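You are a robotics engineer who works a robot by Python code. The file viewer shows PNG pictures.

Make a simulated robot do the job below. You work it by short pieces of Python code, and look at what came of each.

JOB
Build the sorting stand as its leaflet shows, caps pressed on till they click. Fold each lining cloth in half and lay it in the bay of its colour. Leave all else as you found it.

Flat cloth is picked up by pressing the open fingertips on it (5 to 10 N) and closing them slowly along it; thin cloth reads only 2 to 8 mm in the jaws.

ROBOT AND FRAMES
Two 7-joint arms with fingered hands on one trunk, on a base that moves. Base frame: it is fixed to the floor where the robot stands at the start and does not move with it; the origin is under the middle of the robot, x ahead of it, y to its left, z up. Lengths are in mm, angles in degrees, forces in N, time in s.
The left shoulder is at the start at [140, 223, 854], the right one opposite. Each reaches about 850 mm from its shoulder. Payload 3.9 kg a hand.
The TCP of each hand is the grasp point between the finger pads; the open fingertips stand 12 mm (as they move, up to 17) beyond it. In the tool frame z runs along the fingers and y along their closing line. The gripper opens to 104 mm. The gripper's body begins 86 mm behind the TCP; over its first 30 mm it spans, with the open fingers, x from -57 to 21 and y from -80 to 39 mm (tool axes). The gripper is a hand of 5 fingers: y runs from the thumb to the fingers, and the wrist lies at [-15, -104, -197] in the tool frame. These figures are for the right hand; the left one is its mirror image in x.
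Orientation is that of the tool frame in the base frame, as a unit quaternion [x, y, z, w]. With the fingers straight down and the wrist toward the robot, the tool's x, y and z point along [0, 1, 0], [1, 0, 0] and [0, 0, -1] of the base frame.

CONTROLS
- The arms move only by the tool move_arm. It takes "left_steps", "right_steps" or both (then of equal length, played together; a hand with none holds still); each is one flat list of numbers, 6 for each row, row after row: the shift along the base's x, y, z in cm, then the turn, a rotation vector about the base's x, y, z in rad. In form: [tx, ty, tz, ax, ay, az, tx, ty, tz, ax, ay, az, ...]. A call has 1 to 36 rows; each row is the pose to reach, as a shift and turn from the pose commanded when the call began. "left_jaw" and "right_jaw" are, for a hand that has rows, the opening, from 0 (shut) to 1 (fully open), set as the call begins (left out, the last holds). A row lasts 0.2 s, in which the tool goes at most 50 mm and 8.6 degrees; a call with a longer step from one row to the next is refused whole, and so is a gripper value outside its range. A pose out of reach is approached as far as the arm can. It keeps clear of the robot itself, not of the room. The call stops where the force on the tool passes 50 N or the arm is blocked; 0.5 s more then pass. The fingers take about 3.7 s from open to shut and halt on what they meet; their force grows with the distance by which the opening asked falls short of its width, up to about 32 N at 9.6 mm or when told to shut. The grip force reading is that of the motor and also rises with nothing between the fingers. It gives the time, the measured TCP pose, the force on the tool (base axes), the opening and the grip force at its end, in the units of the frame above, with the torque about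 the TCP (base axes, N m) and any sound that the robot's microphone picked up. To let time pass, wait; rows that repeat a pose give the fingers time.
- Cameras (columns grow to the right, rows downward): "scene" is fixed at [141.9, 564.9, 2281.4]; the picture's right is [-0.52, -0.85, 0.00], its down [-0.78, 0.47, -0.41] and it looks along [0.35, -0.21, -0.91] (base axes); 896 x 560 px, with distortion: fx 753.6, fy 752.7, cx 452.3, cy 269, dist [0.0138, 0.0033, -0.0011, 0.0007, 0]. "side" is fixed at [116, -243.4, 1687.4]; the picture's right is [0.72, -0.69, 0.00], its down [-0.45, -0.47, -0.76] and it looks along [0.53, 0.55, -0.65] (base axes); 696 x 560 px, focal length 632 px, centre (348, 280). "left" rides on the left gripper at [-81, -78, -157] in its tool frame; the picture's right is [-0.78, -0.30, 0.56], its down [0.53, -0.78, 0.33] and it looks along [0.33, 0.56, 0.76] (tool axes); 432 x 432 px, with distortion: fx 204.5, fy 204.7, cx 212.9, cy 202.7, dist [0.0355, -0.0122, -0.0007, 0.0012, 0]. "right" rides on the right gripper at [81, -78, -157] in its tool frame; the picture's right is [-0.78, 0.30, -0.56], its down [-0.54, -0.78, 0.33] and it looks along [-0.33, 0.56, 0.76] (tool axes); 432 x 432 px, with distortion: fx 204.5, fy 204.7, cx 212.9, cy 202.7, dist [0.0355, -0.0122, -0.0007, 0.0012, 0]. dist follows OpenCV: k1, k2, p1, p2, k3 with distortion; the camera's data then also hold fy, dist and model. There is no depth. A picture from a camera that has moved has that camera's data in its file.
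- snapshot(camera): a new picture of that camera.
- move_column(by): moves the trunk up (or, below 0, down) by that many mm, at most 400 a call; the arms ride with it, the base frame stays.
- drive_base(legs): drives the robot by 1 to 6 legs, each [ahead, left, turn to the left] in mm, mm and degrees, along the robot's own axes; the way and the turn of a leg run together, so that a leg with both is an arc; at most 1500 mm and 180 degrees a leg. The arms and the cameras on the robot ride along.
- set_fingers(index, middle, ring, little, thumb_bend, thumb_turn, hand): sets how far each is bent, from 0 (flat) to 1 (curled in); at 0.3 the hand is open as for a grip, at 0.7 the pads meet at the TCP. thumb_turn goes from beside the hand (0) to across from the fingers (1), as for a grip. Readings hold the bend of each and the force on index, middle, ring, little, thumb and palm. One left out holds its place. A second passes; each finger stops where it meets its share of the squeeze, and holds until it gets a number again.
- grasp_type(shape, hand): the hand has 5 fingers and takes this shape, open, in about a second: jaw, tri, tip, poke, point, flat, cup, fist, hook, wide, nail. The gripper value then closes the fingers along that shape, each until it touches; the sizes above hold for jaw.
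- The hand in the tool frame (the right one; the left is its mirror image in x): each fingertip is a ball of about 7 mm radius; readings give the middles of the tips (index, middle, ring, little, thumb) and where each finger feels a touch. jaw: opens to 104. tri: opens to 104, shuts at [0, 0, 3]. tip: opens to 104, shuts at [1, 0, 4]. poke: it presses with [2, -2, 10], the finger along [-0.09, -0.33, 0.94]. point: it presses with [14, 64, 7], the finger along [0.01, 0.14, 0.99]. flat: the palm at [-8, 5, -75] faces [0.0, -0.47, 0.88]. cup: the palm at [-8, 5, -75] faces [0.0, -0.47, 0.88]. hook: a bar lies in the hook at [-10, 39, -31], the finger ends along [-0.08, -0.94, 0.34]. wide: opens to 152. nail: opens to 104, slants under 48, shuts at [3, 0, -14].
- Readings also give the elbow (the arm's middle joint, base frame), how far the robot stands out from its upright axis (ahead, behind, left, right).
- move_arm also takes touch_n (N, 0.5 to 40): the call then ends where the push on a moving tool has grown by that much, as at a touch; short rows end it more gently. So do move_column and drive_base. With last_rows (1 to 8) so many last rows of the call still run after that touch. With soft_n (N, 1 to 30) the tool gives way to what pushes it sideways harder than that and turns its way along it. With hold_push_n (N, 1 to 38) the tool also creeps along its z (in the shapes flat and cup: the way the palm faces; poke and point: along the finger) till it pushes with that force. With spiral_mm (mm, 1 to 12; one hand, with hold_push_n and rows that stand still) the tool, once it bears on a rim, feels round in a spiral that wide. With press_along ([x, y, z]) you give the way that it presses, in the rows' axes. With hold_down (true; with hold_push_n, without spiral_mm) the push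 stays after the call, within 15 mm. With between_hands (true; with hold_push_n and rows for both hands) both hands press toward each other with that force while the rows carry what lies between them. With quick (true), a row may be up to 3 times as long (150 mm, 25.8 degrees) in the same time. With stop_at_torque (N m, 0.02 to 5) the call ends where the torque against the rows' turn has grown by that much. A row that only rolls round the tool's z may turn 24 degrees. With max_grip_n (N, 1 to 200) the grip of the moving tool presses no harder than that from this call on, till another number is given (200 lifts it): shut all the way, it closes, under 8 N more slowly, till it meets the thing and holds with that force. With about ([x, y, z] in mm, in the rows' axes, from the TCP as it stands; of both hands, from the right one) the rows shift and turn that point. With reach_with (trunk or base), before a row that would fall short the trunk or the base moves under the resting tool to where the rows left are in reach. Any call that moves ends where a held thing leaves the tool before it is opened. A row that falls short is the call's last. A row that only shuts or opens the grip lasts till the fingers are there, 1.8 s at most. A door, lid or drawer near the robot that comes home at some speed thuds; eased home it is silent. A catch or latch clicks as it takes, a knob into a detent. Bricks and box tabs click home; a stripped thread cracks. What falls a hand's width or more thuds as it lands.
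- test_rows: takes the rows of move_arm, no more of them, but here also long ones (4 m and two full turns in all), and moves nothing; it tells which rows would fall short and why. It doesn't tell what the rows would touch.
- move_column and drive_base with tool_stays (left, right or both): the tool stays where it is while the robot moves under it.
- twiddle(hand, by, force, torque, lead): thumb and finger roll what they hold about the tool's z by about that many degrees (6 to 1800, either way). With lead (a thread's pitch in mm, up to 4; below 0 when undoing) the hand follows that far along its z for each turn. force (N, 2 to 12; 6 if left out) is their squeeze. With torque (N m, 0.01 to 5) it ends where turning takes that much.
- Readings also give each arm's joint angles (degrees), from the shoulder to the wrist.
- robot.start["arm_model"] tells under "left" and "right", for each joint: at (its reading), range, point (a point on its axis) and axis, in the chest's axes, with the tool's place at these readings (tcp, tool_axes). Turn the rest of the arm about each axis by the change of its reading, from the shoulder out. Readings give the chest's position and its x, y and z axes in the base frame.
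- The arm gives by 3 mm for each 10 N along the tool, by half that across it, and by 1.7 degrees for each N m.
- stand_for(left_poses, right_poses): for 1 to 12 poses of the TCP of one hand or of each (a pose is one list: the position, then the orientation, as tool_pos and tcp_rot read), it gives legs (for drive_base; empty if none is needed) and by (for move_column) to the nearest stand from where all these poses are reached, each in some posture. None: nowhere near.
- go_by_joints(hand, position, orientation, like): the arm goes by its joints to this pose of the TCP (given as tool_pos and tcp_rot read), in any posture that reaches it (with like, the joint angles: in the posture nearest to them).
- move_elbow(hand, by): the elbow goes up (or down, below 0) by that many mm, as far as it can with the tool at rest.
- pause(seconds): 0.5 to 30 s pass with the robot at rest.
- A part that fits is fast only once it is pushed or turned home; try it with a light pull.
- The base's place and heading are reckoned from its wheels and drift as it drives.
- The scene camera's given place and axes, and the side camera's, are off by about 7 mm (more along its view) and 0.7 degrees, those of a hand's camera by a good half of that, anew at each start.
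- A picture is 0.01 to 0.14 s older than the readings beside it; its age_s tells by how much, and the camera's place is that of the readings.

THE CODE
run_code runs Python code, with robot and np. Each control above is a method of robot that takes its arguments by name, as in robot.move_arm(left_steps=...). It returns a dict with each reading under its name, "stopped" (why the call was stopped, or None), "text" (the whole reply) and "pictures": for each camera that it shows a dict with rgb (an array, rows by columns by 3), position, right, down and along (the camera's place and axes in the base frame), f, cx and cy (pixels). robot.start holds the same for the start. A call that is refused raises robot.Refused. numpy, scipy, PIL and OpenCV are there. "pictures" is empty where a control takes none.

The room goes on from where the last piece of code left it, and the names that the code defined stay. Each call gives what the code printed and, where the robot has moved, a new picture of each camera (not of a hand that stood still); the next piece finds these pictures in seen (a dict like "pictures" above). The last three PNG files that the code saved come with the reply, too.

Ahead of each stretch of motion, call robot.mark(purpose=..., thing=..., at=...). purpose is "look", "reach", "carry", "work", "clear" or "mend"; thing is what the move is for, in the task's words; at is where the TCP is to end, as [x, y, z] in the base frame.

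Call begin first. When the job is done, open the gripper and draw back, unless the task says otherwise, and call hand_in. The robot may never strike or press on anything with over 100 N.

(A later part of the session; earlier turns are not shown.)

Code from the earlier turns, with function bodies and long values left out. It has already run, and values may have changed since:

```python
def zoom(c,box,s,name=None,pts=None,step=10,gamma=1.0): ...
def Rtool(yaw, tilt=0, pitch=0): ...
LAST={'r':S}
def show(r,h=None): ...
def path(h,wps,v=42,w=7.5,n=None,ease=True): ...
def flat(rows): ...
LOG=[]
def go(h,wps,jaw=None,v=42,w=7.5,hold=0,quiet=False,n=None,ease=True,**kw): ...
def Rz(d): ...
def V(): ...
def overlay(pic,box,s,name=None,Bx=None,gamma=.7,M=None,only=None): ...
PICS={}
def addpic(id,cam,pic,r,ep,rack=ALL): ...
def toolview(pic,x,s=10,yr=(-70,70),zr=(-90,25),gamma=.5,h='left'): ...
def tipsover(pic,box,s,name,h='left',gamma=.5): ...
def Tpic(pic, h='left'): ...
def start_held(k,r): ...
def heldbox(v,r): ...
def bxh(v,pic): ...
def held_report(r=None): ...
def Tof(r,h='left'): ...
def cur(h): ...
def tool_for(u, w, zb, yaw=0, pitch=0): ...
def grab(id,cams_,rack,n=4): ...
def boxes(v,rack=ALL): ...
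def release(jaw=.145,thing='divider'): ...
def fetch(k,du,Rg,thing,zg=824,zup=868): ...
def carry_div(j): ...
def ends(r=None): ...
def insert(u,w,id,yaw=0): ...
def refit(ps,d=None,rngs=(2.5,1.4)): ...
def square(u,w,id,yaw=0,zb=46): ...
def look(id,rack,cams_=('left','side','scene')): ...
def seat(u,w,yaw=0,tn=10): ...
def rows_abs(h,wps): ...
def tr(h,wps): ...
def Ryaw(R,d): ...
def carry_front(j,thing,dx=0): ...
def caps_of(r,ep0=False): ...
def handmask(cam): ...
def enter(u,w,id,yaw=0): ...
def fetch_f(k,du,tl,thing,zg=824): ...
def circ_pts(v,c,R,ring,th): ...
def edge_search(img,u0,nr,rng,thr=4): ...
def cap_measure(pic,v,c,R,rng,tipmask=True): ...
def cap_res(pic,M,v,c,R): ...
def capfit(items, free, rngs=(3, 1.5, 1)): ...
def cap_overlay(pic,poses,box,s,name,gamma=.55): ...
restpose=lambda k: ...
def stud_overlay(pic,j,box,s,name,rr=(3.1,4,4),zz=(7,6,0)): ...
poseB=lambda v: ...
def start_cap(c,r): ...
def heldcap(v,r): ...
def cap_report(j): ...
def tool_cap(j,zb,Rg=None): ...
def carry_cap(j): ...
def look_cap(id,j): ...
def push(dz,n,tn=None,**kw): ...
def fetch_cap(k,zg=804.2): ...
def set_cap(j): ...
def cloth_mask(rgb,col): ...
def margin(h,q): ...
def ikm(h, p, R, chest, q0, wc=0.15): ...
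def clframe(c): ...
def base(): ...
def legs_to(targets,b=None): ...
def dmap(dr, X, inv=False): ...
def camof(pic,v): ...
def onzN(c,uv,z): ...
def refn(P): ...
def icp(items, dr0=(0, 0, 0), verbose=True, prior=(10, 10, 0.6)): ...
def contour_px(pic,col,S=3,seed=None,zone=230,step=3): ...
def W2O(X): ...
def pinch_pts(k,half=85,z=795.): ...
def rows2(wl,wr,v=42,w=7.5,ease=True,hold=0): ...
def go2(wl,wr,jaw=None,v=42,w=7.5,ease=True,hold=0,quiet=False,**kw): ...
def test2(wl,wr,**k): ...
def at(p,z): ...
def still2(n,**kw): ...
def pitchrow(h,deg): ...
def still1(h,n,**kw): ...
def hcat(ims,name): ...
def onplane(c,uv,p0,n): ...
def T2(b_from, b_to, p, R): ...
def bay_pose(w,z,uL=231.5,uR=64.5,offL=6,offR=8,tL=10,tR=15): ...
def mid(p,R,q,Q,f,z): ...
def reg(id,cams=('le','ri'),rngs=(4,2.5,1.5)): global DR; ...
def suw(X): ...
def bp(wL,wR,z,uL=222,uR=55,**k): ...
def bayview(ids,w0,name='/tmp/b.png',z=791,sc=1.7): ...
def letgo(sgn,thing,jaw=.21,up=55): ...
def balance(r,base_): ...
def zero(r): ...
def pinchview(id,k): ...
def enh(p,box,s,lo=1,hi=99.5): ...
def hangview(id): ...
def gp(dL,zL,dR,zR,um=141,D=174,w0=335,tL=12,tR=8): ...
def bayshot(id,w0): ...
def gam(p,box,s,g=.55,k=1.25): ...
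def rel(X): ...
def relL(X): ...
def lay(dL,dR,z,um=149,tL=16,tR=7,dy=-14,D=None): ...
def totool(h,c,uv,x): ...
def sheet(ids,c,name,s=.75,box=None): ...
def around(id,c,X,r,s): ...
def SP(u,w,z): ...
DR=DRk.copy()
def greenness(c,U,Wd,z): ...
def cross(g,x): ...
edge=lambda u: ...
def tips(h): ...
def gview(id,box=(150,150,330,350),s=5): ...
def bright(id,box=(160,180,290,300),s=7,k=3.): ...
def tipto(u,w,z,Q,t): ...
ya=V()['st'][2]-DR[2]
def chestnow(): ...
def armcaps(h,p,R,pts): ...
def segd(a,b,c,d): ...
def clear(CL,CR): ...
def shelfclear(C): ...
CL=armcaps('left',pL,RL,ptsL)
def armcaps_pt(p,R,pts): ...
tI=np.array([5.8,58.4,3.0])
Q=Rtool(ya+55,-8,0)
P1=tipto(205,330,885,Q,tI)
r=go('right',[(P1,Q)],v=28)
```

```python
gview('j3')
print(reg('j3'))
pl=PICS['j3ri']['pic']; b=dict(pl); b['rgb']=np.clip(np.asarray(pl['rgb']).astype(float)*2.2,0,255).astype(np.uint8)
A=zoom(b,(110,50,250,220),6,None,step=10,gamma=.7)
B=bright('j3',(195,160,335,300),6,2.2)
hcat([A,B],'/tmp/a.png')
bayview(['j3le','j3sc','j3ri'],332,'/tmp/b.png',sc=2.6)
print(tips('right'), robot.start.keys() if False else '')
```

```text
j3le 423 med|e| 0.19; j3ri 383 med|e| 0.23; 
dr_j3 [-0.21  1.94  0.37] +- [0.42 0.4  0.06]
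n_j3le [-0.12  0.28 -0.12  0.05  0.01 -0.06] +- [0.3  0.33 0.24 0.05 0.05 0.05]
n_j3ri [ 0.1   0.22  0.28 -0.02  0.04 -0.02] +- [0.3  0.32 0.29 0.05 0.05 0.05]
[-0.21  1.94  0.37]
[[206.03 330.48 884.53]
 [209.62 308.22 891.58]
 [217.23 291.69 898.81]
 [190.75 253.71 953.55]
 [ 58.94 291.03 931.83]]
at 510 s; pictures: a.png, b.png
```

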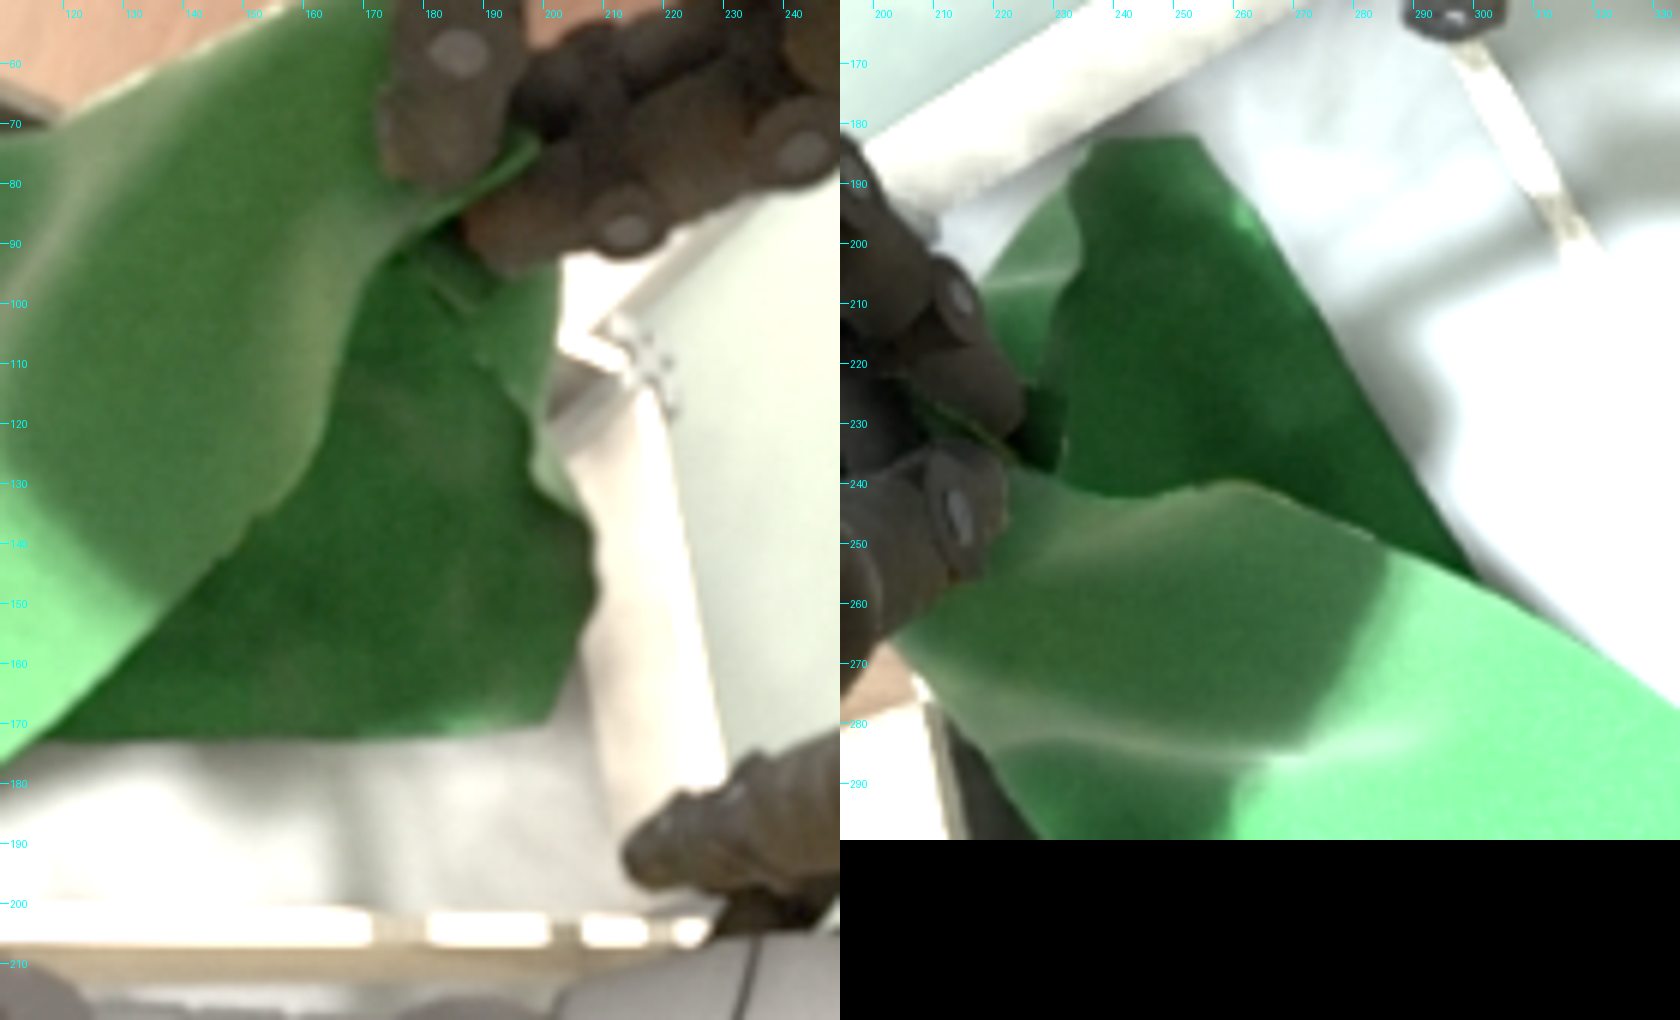

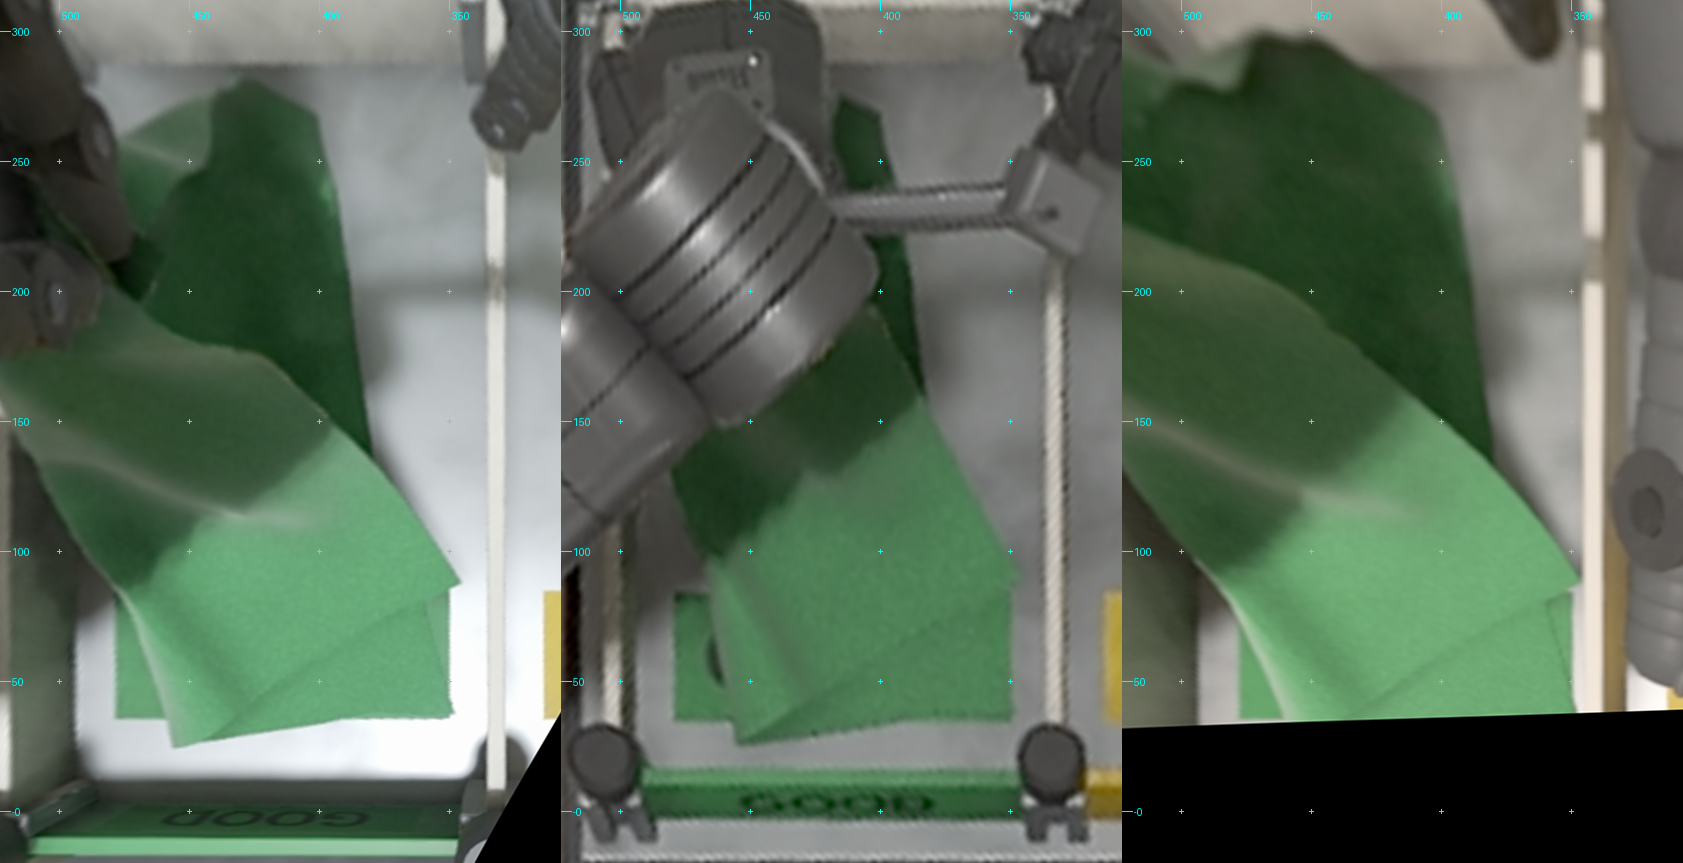

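```python
ya=V()['st'][2]-DR[2]
ch=chestnow(); r=LAST['r']; qR=np.array(r['right_joint angles'])
def capsR(p,R,pts):
    C=armcaps('right',p,R,pts); T=lambda v:p+R.apply(v)
    C['fing']=(T([-10,58,0]),T([-10,45,-85]),28); C['thumb']=(T([95,-50,-80]),T([20,-30,-100]),16); return C
for yw in (55,60,65):
    Q=Rtool(ya+yw,-8,0); o=[]
    for (u,w,z) in ((222,375,835),(226,406,797),(232,377,797)):
        P=tipto(u,w,z,Q,tI); q,e,pts=ikm('right',P,Q,ch,qR,.15); C=capsR(P,Q,pts); c=clear(CL,C)
        o.append('e%.0f q2 %.0f q4 %.0f clr %.0f %s/%s sh %.0f'%(e,q[1],q[3],c[0],c[1],c[2],shelfclear(C)[0]))
    print(yw,' | '.join(o))
Q=Rtool(ya+60,-8,0)
wps=[(tipto(220,378,850,Q,tI),Q),(tipto(225,400,815,Q,tI),Q),(tipto(226,406,803,Q,tI),Q)]
print(robot.test_rows(right_steps=flat(path('right',wps+[(tipto(226,406,794,Q,tI),Q)],20)))['text'][:300])
```

```text
55 e0 q2 0 q4 59 clr 23 cam/fore sh 37 | e0 q2 -7 q4 48 clr 17 fing/palm sh 73 | e0 q2 -2 q4 53 clr 44 fing/palm sh 66
60 e0 q2 0 q4 56 clr 34 cam/fore sh 34 | e0 q2 -7 q4 45 clr 21 fing/palm sh 69 | e0 q2 -2 q4 50 clr 48 fing/palm sh 64
65 e0 q2 -0 q4 52 clr 37 fing/fing sh 32 | e0 q2 -8 q4 41 clr 24 fing/palm sh 67 | e0 q2 -3 q4 45 clr 51 fing/palm sh 62
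every row is in reach
right fingertips at the last pose, as now bent (base frame): [[898.0, 646.0, 795.0], [902.0, 624.0, 802.0], [910.0, 608.0, 809.0], [884.0, 570.0, 864.0], [752.0, 605.0, 841.0]]
at 510 s; pictures: scene, side
```

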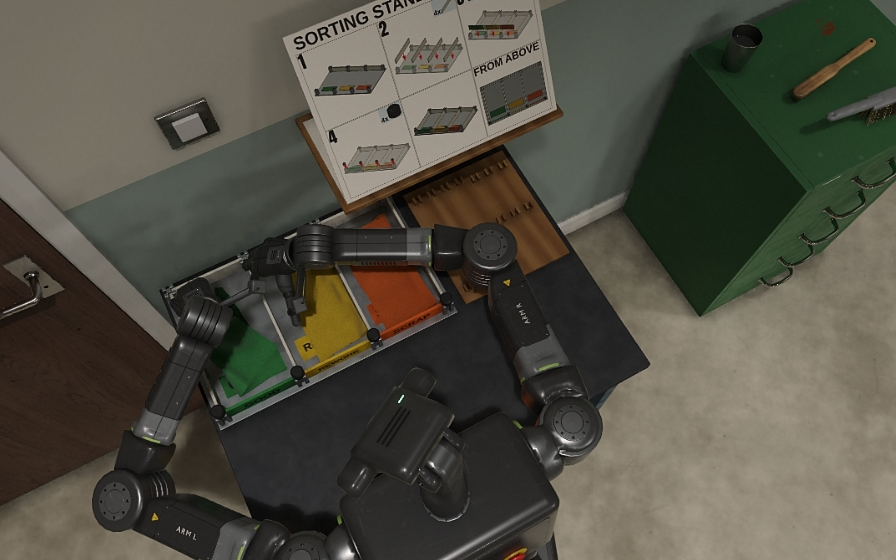

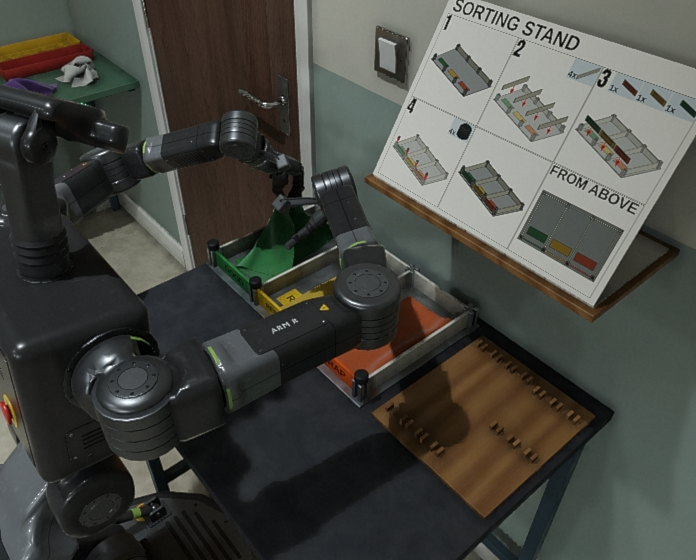

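```python
v=V()
cs=camof(PICS['j3sc'],v); ci=camof(PICS['j3si'],v)
A=zoom(PICS['j3sc']['pic'],(280,170,400,280),7,None,step=10,gamma=.7); B=zoom(PICS['j3si']['pic'],(300,140,420,250),7,None,step=10,gamma=.7); hcat([A,B],'/tmp/a.png')
def shelfclear2(C,x0=762,y1=392):
    lo=np.array([x0,-45,1123]);hi=np.array([1010,y1,1600]); out=[]
    for k,a in C.items():
        A=np.array([dmap(DR,x) for x in a[0]+np.outer(np.linspace(0,1,40),a[1]-a[0])]); out.append((np.linalg.norm(np.maximum(0,np.maximum(lo-A,A-hi)),axis=1).min(),k))
    return min(out)
p0,R0=cur('right')
q,e,pts=ikm('right',p0,R0,ch,qR,0); print('now',pts[3].round(),pts[5].round(),shelfclear2(capsR(p0,R0,pts)))
for P,Q_ in [(tipto(208,345,865,Q,tI),Q)]+wps:
    q,e,pts=ikm('right',P,Q_,ch,qR,0); print(pts[3].round(),pts[5].round(),shelfclear2(capsR(P,Q_,pts)))
```

```text
now [ 587.  207. 1078.] [ 765.  452. 1086.] (np.float64(52.04357158326345), 'fore')
[ 589.  221. 1063.] [ 779.  457. 1066.] (np.float64(64.82237832926049), 'fore')
[ 592.  262. 1058.] [ 793.  489. 1051.] (np.float64(82.21810523106396), 'fore')
[ 589.  294. 1035.] [ 800.  511. 1016.] (np.float64(115.17847729595115), 'fore')
[ 587.  304. 1029.] [ 801.  517. 1004.] (np.float64(125.80737656870205), 'fore')
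at 510 s; pictures: a.png
```

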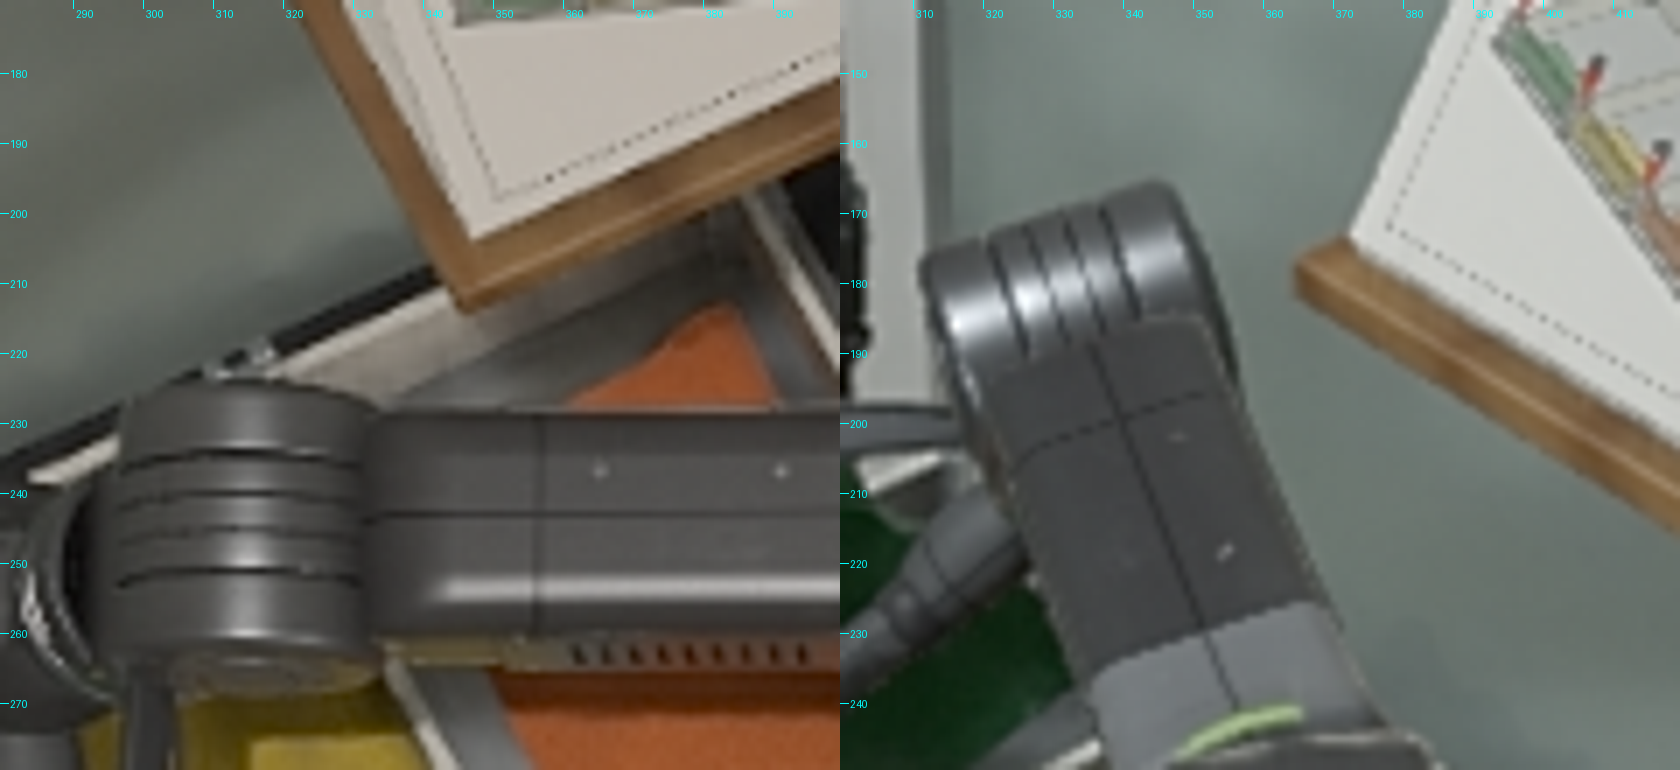

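```python
robot.mark(purpose='mend',thing='green lining cloth: slide its bottom corner straight',at=[float(x) for x in tipto(232,377,797,Q,tI)])
r=go('right',[(tipto(212,355,868,Q,tI),Q)]+wps,v=16)
print(r['right_fingertips'],r['right_bend']); print(tips('right').round(1))
Z=zero(r)
r=go('right',[(tipto(226,406,792,Q,tI),Q)],n=6,ease=False,touch_n=2.5)
print(tips('right').round(1))
gview('j4'); bayview(['j4le','j4sc','j4ri'],332,'/tmp/b.png',sc=2.6)
```

```text
t 513.2 stopped None base [232.3, 493.8, -4.2] chest [244.5, 493.5, 1083.4]
right p [869.8, 595.3, 807.1] F [-0.2, -0.1, -0.1] M [0.05, -0.03, 0.01] w 154.9 g 0.0 ff [0.0, 0.0, 0.0, 0.0, 0.1, 0.1]
    q [88.5, -5.9, -87.8, 48.2, 76.9, -48.6, -6.6] el [588.0, 297.0, 1029.0]
    right joints allow a turn about the tool's z of : [70.0, -20.0]
[[5.8, 58.4, 3.0], [-10.6, 58.9, 3.8], [-26.9, 58.4, 0.0], [-33.8, -13.1, -60.9], [107.2, -42.7, -87.3]] [0.3, 0.3, 0.31, 0.97, 0.03, 0.03]
[[225.4 405.3 803.3]
 [239.8 397.6 804.9]
 [253.  389.3 811. ]
 [215.5 328.4 872.2]
 [ 76.6 374.7 878. ]]
t 515.3 stopped stopped in row 6 (right hand): the force on the tool changed by as much as was asked; the commanded pose now lies on the row's line, as far along as the tool got base [232.3, 493.8, -4.2] chest [244.3, 493.5, 1083.5]
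right p [870.8, 596.3, 797.5] F [-0.1, -0.1, 1.5] M [0.11, -0.1, -0.01] w 155.2 g 0.1 ff [0.0, 0.0, 0.1, 0.0, 0.1, 0.0]
    q [87.3, -6.6, -87.1, 46.2, 77.6, -48.0, -9.0] el [586.0, 301.0, 1022.0]
    right joints allow a turn about the tool's z of : [70.0, -20.0]
    stopped in row 6 (right hand) : the force on the tool changed by as much as was asked; the commanded pose now lies on the row's line, as far along as the tool got
[[225.8 406.6 793.8]
 [240.3 399.  795.2]
 [255.2 391.5 801.3]
 [217.2 329.2 862.3]
 [ 78.  374.3 869.7]]
at 515 s; pictures: scene, right, side, a.png, b.png
```

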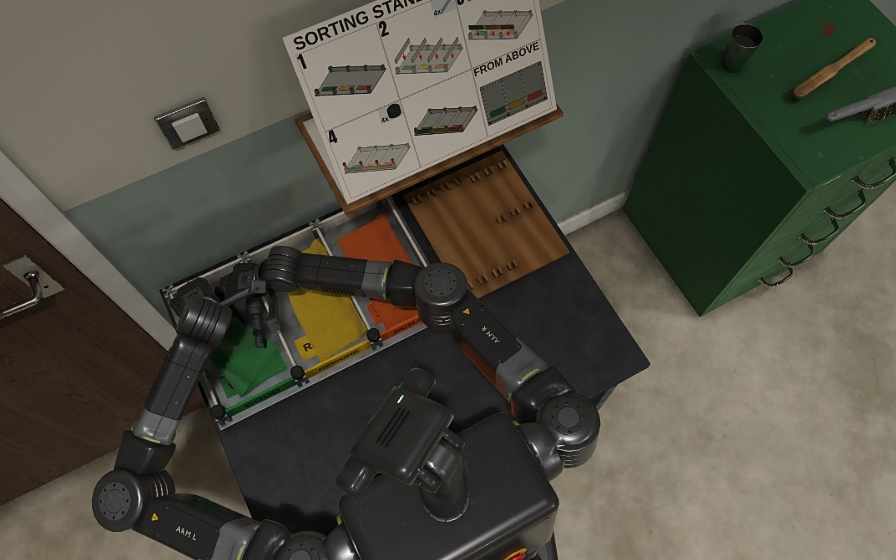

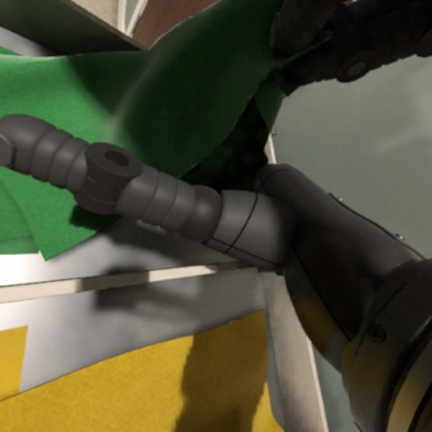

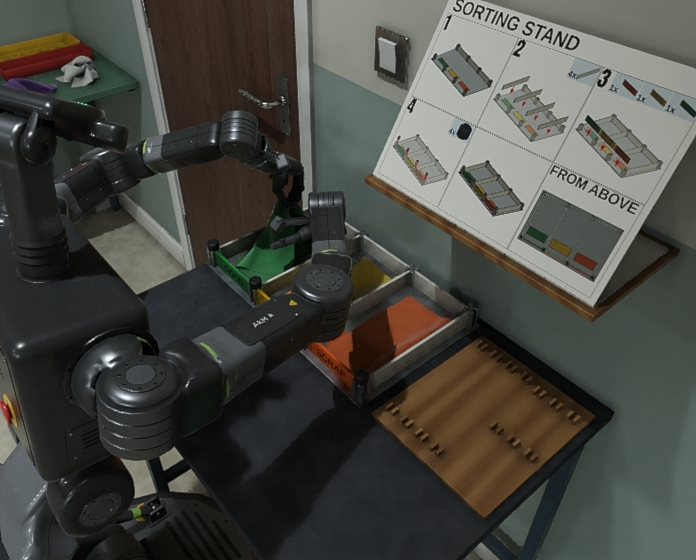

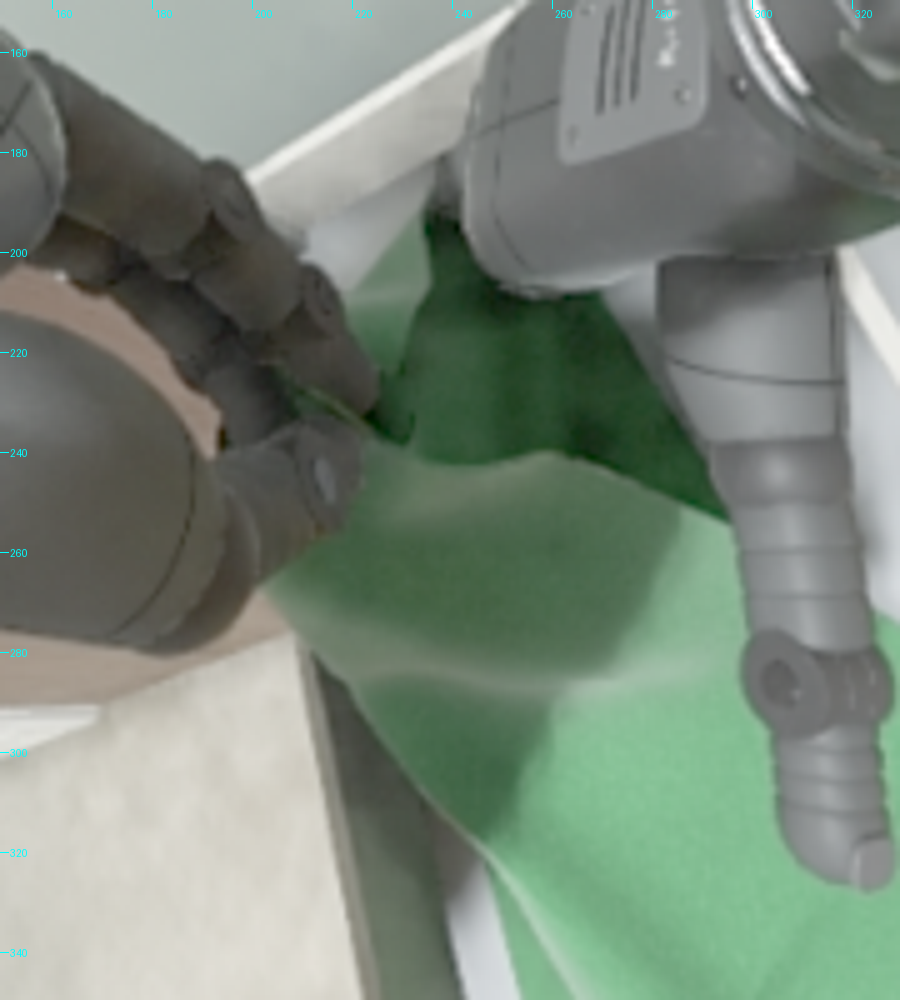

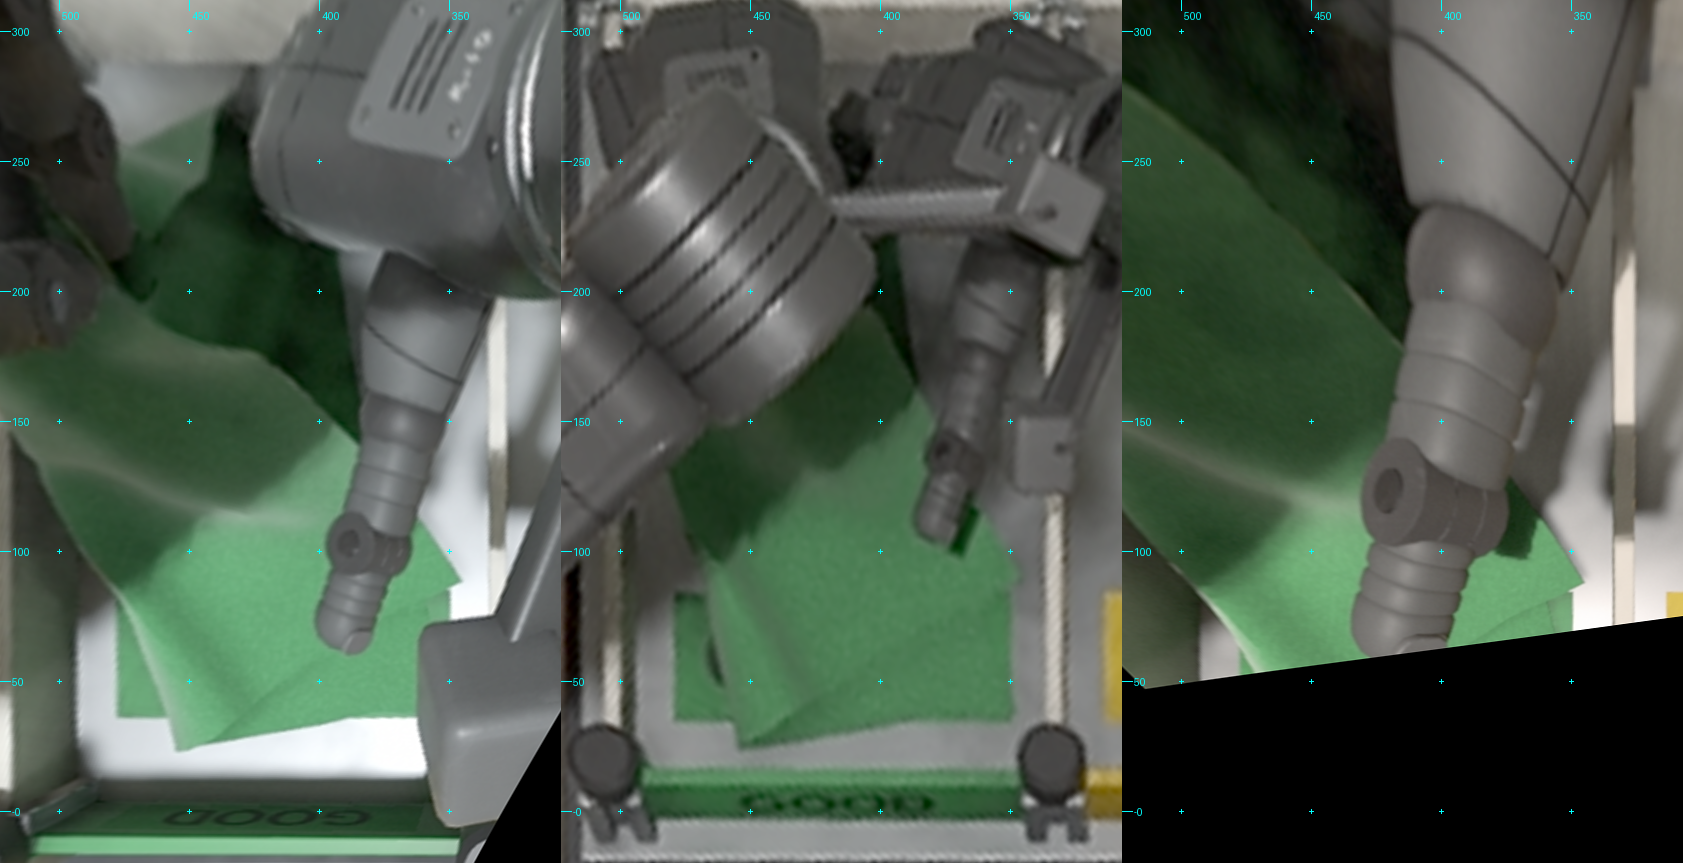

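```python
p,R=cur('right')
d=SP(232,375,0)-SP(226,406.6,0)
rows=np.array([np.r_[d*f/10,0,0,0] for f in (0,0,.1,.25,.45,.65,.85,1,1)])
r=robot.move_arm(right_steps=flat(rows),hold_push_n=3.5); LOG.append(r); show(r,'right'); print(tips('right').round(1))
gview('j5'); bayview(['j5le','j5sc','j5ri'],332,'/tmp/b.png',sc=2.6)
```

```text
t 517.3 stopped None base [232.3, 493.8, -4.2] chest [244.2, 493.3, 1083.5]
right p [875.0, 563.9, 797.0] F [-0.5, 0.9, 2.6] M [0.14, -0.1, 0.03] w 155.4 g 0.0 ff [0.0, 0.0, 0.0, 0.0, 0.0, 0.1]
    q [86.8, -1.3, -86.2, 50.8, 77.5, -48.2, -10.1] el [588.0, 271.0, 1019.0]
    right joints allow a turn about the tool's z of : [90.0, -20.0]
[[232.4 375.  794.2]
 [246.9 367.  795. ]
 [261.8 359.5 801.1]
 [223.6 297.  861.8]
 [ 84.4 342.  868.9]]
at 517 s; pictures: scene, right, side, a.png, b.png
```

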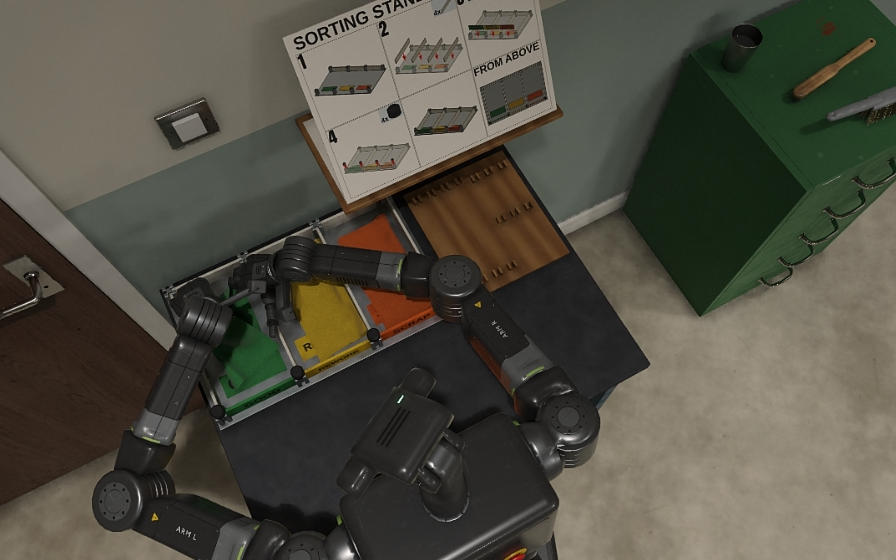

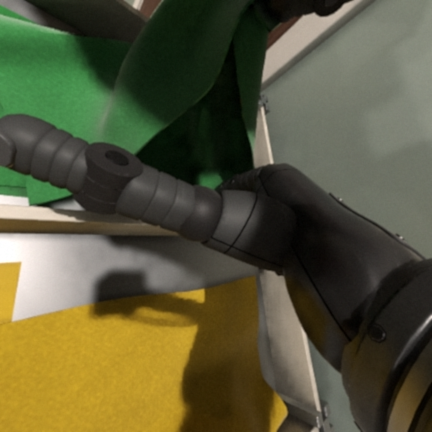

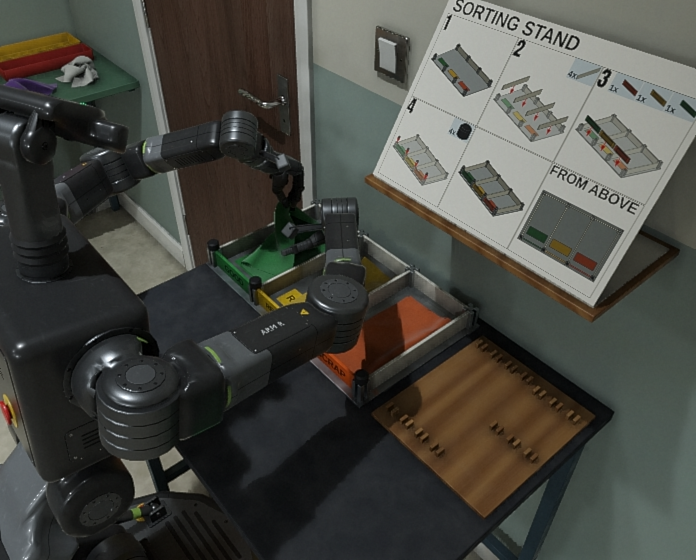

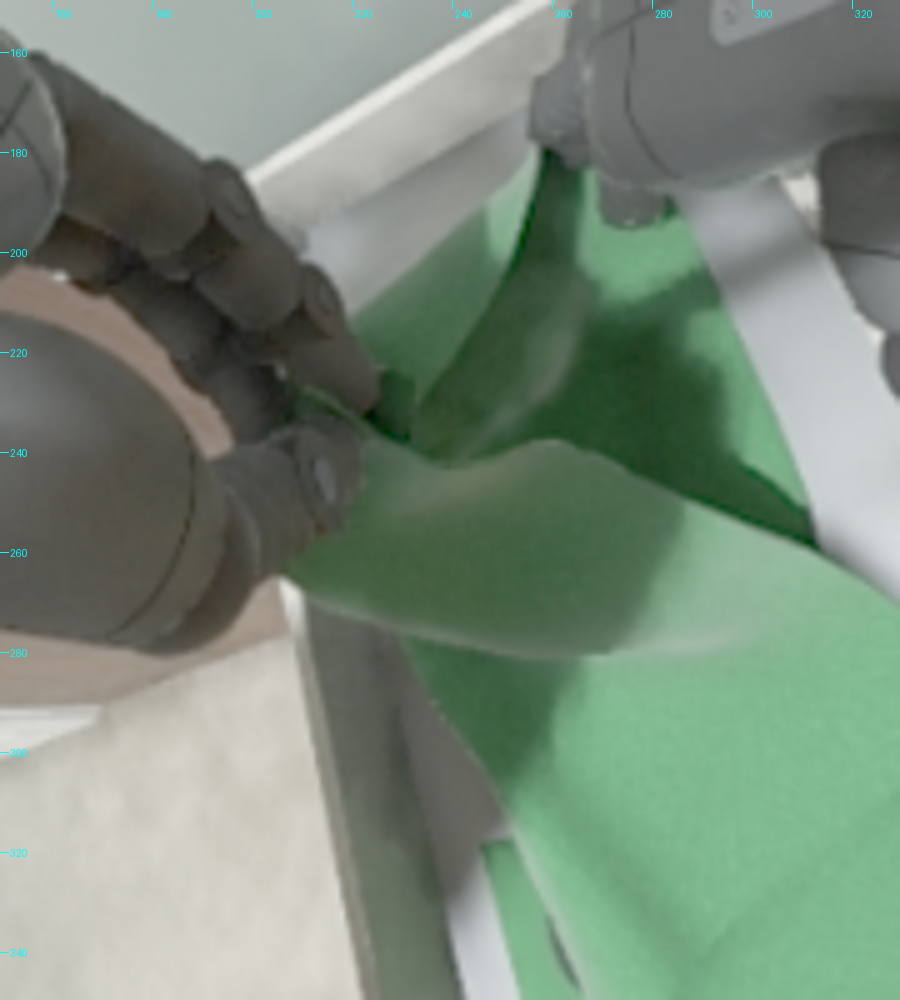

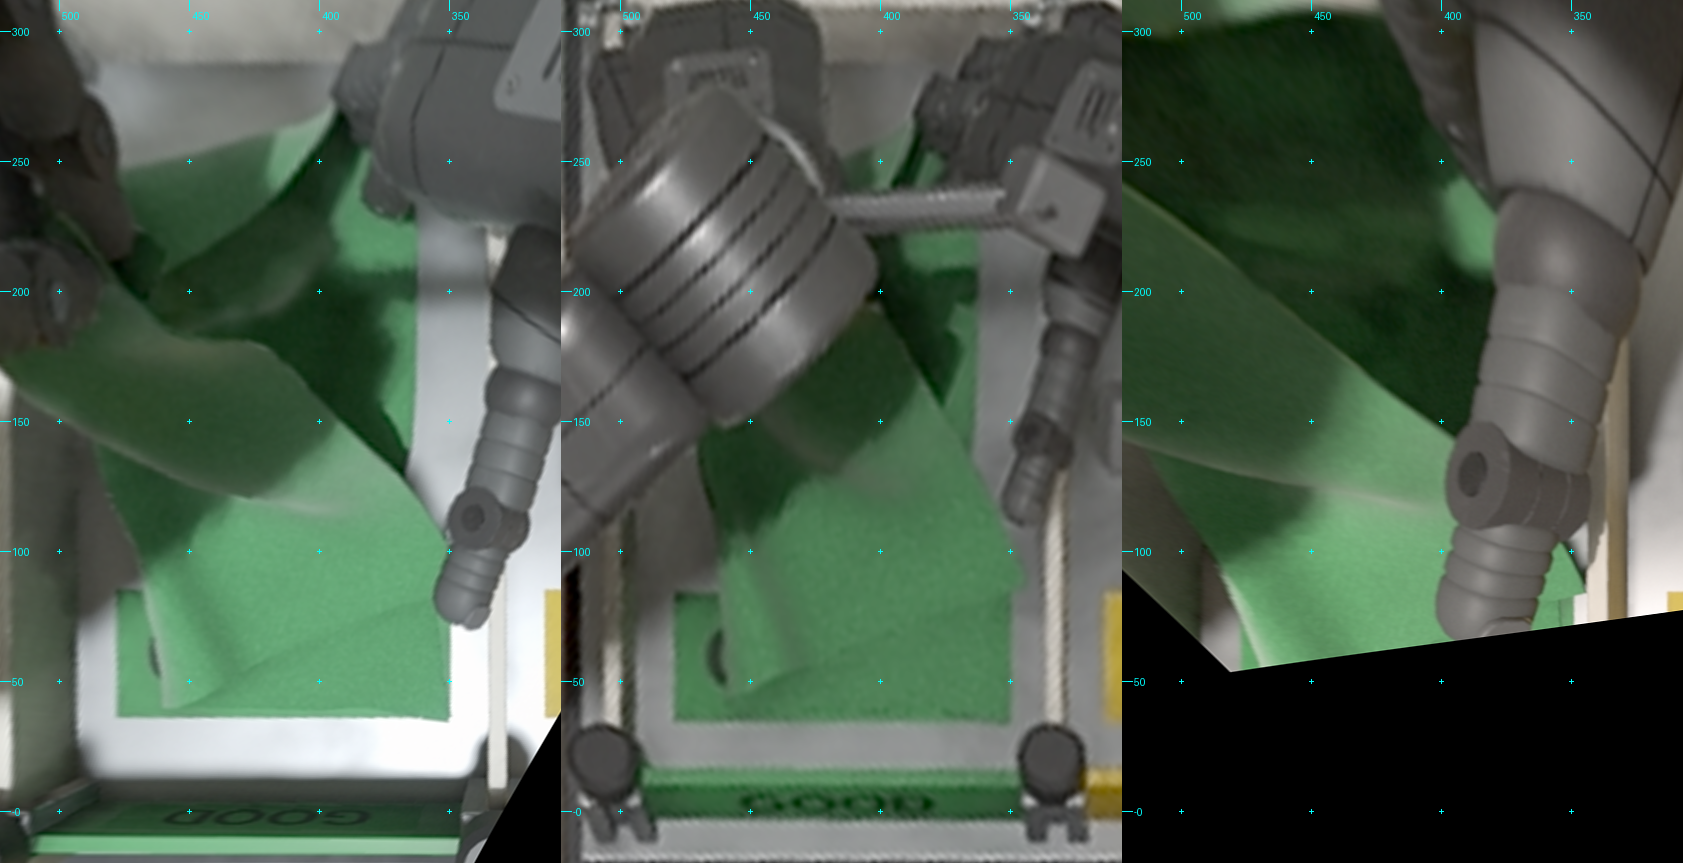

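```python
for r_ in LOG[-45:]:
    try:
        print(r_['time'],'L',suw(dmap(DR,np.array(r_['left_tool_pos']))).round(),r_['left_width'],np.round(r_['left_contact_force'],1),'R',suw(dmap(DR,np.array(r_['right_tool_pos']))).round(),np.round(r_['right_contact_force'],1))
    except Exception as e: print('x',e)
ch=chestnow(); r=LAST['r']; qR=np.array(r['right_joint angles']); qL=np.array(r['left_joint angles'])
pR,RR=cur('right'); q,e,pts=ikm('right',pR,RR,ch,qR,0); CR=capsR(pR,RR,pts)
pL,RL=cur('left')
for P in [(175,462,905),(195,452,878),(215,462,885),(215,440,860),(215,420,840)]:
    q,e,pts=ikm('left',SP(*P),RL,ch,qL,.15); print(P,round(e),q.round(),clear(armcaps('left',SP(*P),RL,pts),CR))
print([k for k in PICS if k[0] in 'hi'])
```

```text
416.4 L [ 70. 200. 966.] 0.0 [ 0.4 -0.4 -0.1] R [-96. 200. 966.] [ 0.1  0.  -0.1]
419.3 L [234. 286. 942.] 0.0 [-0.1 -0.7 -0.3] R [ 67. 291. 942.] [-0.1 -0.2 -0.2]
423.2 L [226. 214. 814.] 0.0 [-0.2 -0.9  0.2] R [ 59. 213. 815.] [0.3 0.1 0.1]
424.3 L [227. 205. 821.] 0.0 [ 0.4 -0.3 -0.4] R [ 60. 201. 821.] [ 0.4  0.2 -0.2]
427.5 L [227. 206. 875.] 24.3 [ 0.  -0.5 -0.1] R [ 60. 203. 875.] [ 0.3 -0.1 -0.4]
429.7 L [212. 426. 882.] 24.3 [ 0.2 -0.4  0.2] R [ 60. 204. 875.] [ 0.  -0.2 -0.3]
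430.6 L [212. 425. 882.] 96.6 [ 0.  -0.3  0.3] R [ 60. 204. 875.] [ 0.1 -0.1 -0.2]
434.4 L [227. 380. 822.] 54.9 [ 0.6 -0.4 -0.1] R [ 60. 203. 875.] [ 0.  -0.1 -0.3]
435.1 L [226. 381. 803.] 54.9 [ 0.5 -0.3  0.1] R [ 60. 203. 875.] [ 0.   0.  -0.3]
436.3 L [225. 380. 798.] 55.2 [ 0.6 -0.3  7.9] R [ 60. 203. 875.] [ 0.  -0.2 -0.3]
437.4 L [226. 380. 798.] 56.3 [0.  0.3 8. ] R [ 60. 203. 875.] [ 0.1  0.  -0.4]
439.4 L [214. 378. 797.] 16.3 [ 0.2 -0.5 10. ] R [ 60. 203. 876.] [-0.1 -0.1 -0.3]
441.1 L [214. 377. 796.] 8.3 [0.5 0.  5.6] R [ 60. 203. 876.] [-0.1 -0.1 -0.4]
442.6 L [213. 378. 812.] 0.0 [ 0.5 -0.7 -0.1] R [ 60. 203. 876.] [ 0.1  0.  -0.3]
444.6 L [213. 385. 842.] 17.8 [ 0.6 -0.5  0. ] R [ 60. 203. 875.] [ 0.   0.  -0.3]
445.5 L [213. 385. 841.] 93.0 [ 0.6 -0.5  0.1] R [ 60. 203. 875.] [ 0.1  0.1 -0.1]
454.0 L [213. 384. 841.] 96.5 [ 0.5 -0.5 -0.1] R [-74. 149. 900.] [ 0.1  0.  -0.4]
458.1 L [205. 422. 820.] 96.5 [ 0.3 -0.2  0.4] R [-75. 149. 900.] [-0.2 -0.1  0. ]
460.9 L [203. 421. 814.] 96.5 [ 0.5 -0.4  0.4] R [-75. 149. 900.] [ 0.  -0.2 -0.2]
463.4 L [203. 372. 812.] 96.6 [1.  0.  2.7] R [-75. 149. 900.] [-0.1  0.  -0.1]
466.0 L [199. 362. 848.] 96.6 [ 0.6 -0.2 -0.1] R [-75. 148. 900.] [ 0.  -0.2  0. ]
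470.1 L [211. 360. 805.] 35.5 [ 0.2 -0.3  0. ] R [-75. 149. 900.] [ 0.  -0.1  0. ]
471.5 L [211. 359. 798.] 35.7 [-0.2  1.2 10.3] R [-75. 149. 900.] [ 0.2 -0.1 -0.1]
473.9 L [220. 364. 798.] 39.8 [ 1.5 -1.7  9.7] R [-75. 148. 900.] [ 0.1  0.1 -0.1]
475.8 L [173. 388. 873.] 56.3 [ 0.6 -0.3  0.2] R [-75. 149. 900.] [-0.2  0.1  0. ]
479.4 L [238. 425. 890.] 56.3 [ 0.3 -0.4 -0.2] R [112. 388. 808.] [-0.1 -0.1 -0.2]
480.8 L [238. 425. 889.] 56.3 [ 0.3 -0.3 -0.2] R [112. 388. 803.] [ 0.  -0.1 -0.1]
481.7 L [238. 425. 890.] 56.3 [ 0.3 -0.5 -0.3] R [112. 389. 799.] [0.1 0.8 6.9]
484.1 L [238. 425. 889.] 56.3 [ 0.3 -0.4 -0.3] R [ 55. 408. 798.] [ 1.5 -0.6  7.8]
486.3 L [233. 384. 804.] 17.4 [ 0.5 -0.1  0.1] R [ 55. 408. 798.] [ 1.2 -0.3  7.6]
487.5 L [233. 385. 799.] 17.3 [-0.9 -0.1  5.8] R [ 55. 408. 798.] [ 1.2 -0.4  7.4]
489.3 L [252. 389. 800.] 18.4 [-2.  -0.4  5.4] R [ 55. 408. 798.] [ 1.6 -0.5  7.1]
494.6 L [224. 365. 833.] 55.2 [ 0.6 -0.4  0. ] R [-60. 198. 890.] [ 0.   0.2 -0.1]
495.7 L [225. 370. 803.] 55.2 [ 0.3 -0.7  0.1] R [-59. 198. 890.] [ 0.   0.2 -0.1]
496.9 L [225. 370. 798.] 55.2 [-0.1  0.2  8.4] R [-60. 198. 890.] [0.  0.1 0. ]
498.5 L [216. 370. 798.] 19.5 [0.8 0.2 7.4] R [-60. 198. 890.] [0.2 0.1 0. ]
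500.0 L [216. 370. 798.] 9.8 [ 1.6 -0.4  7.1] R [-59. 198. 890.] [0.1 0.1 0. ]
501.8 L [215. 392. 852.] 6.1 [ 0.1 -0.4 -0.1] R [-59. 198. 890.] [0.1 0.1 0.1]
504.0 L [152. 420. 925.] 6.1 [ 0.4 -0.3 -0.2] R [-59. 198. 890.] [ 0.1  0.2 -0.1]
505.8 L [152. 420. 925.] 6.1 [ 0.3 -0.3 -0.3] R [-59. 198. 890.] [0.  0.1 0.1]
507.1 L [152. 420. 925.] 6.1 [ 0.3 -0.3 -0.3] R [-59. 198. 890.] [0.1 0.2 0. ]
510.1 L [152. 420. 925.] 6.1 [ 0.6 -0.5 -0.2] R [177. 280. 888.] [-0.1  0.2 -0.1]
513.2 L [152. 420. 924.] 6.1 [ 0.3 -0.5 -0.1] R [201. 352. 807.] [-0.2 -0.1 -0.1]
515.3 L [152. 420. 924.] 6.1 [ 0.4 -0.4 -0.1] R [202. 353. 798.] [-0.1 -0.1  1.5]
517.3 L [152. 420. 924.] 6.1 [ 0.7 -0.5 -0.6] R [208. 321. 797.] [-0.5  0.9  2.6]
(175, 462, 905) 0 [ 78.  45. -57.  95.  49. -86.  47.] (np.float64(69.42002505979653), 'fing', 'fing')
(195, 452, 878) 0 [ 78.  42. -61.  90.  47. -81.  47.] (np.float64(50.447929882090776), 'fing', 'fing')
(215, 462, 885) 0 [ 80.  41. -61.  85.  48. -80.  44.] (np.float64(57.05907527274813), 'thumb', 'fing')
(215, 440, 860) 0 [ 78.  38. -62.  85.  46. -79.  47.] (np.float64(34.30648668815624), 'cam', 'fore')
(215, 420, 840) 0 [ 76.  36. -64.  85.  43. -78.  49.] (np.float64(8.881605723244931), 'cam', 'fore')
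['hle', 'hsi', 'hsc', 'ile', 'isi', 'isc', 'h0le', 'h0ri', 'h0sc', 'h0si', 'h1le', 'h1ri', 'h1sc', 'h1si', 'h2le', 'h2ri', 'h2sc', 'h2si', 'h3le', 'h3ri', 'h3sc', 'h3si', 'h4le', 'h4ri', 'h4sc', 'h4si', 'h5le', 'h5ri', 'h5sc', 'h5si', 'h6le', 'h6ri', 'h6sc', 'h6si', 'h7le', 'h7ri', 'h7sc', 'h7si', 'h8le', 'h8ri', 'h8sc', 'h8si', 'h9le', 'h9ri', 'h9sc', 'h9si', 'i0le', 'i0ri', 'i0sc', 'i0si', 'i1le', 'i1ri', 'i1sc', 'i1si']
at 517 s; pictures: none, as the robot has not moved
```

```python
pL,RL=cur('left')
robot.mark(purpose='mend',thing='green lining cloth: lay the bottom layer out to the fold line',at=[float(x) for x in SP(198,462,890)])
r=go('left',[(SP(172,448,912),RL),(SP(198,462,890),RL)],v=14)
gview('j6'); bayview(['j6le','j6sc','j6ri'],332,'/tmp/b.png',sc=2.6)
hcat([bright('j6',(170,160,370,400),4,1.6)],'/tmp/a.png')
zoom(PICS['j6si']['pic'],(200,170,370,300),6,'/tmp/c.png',step=20,gamma=.5)
```

```text
t 519.3 stopped None base [232.3, 493.8, -4.2] chest [244.2, 493.4, 1083.5]
left p [874.9, 705.3, 890.3] F [0.0, -0.4, -0.1] M [0.06, -0.01, 0.01] w 6.1 g 14.9 ff [0.1, 0.0, 0.1, 0.0, 0.1, 0.0]
    q [78.7, 43.0, -59.6, 90.5, 48.3, -82.6, 45.8] el [553.0, 905.0, 1007.0]
    left joints allow a turn about the tool's z of : [110.0, -110.0]
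at 519 s; pictures: scene, left, side, b.png, a.png, c.png
```

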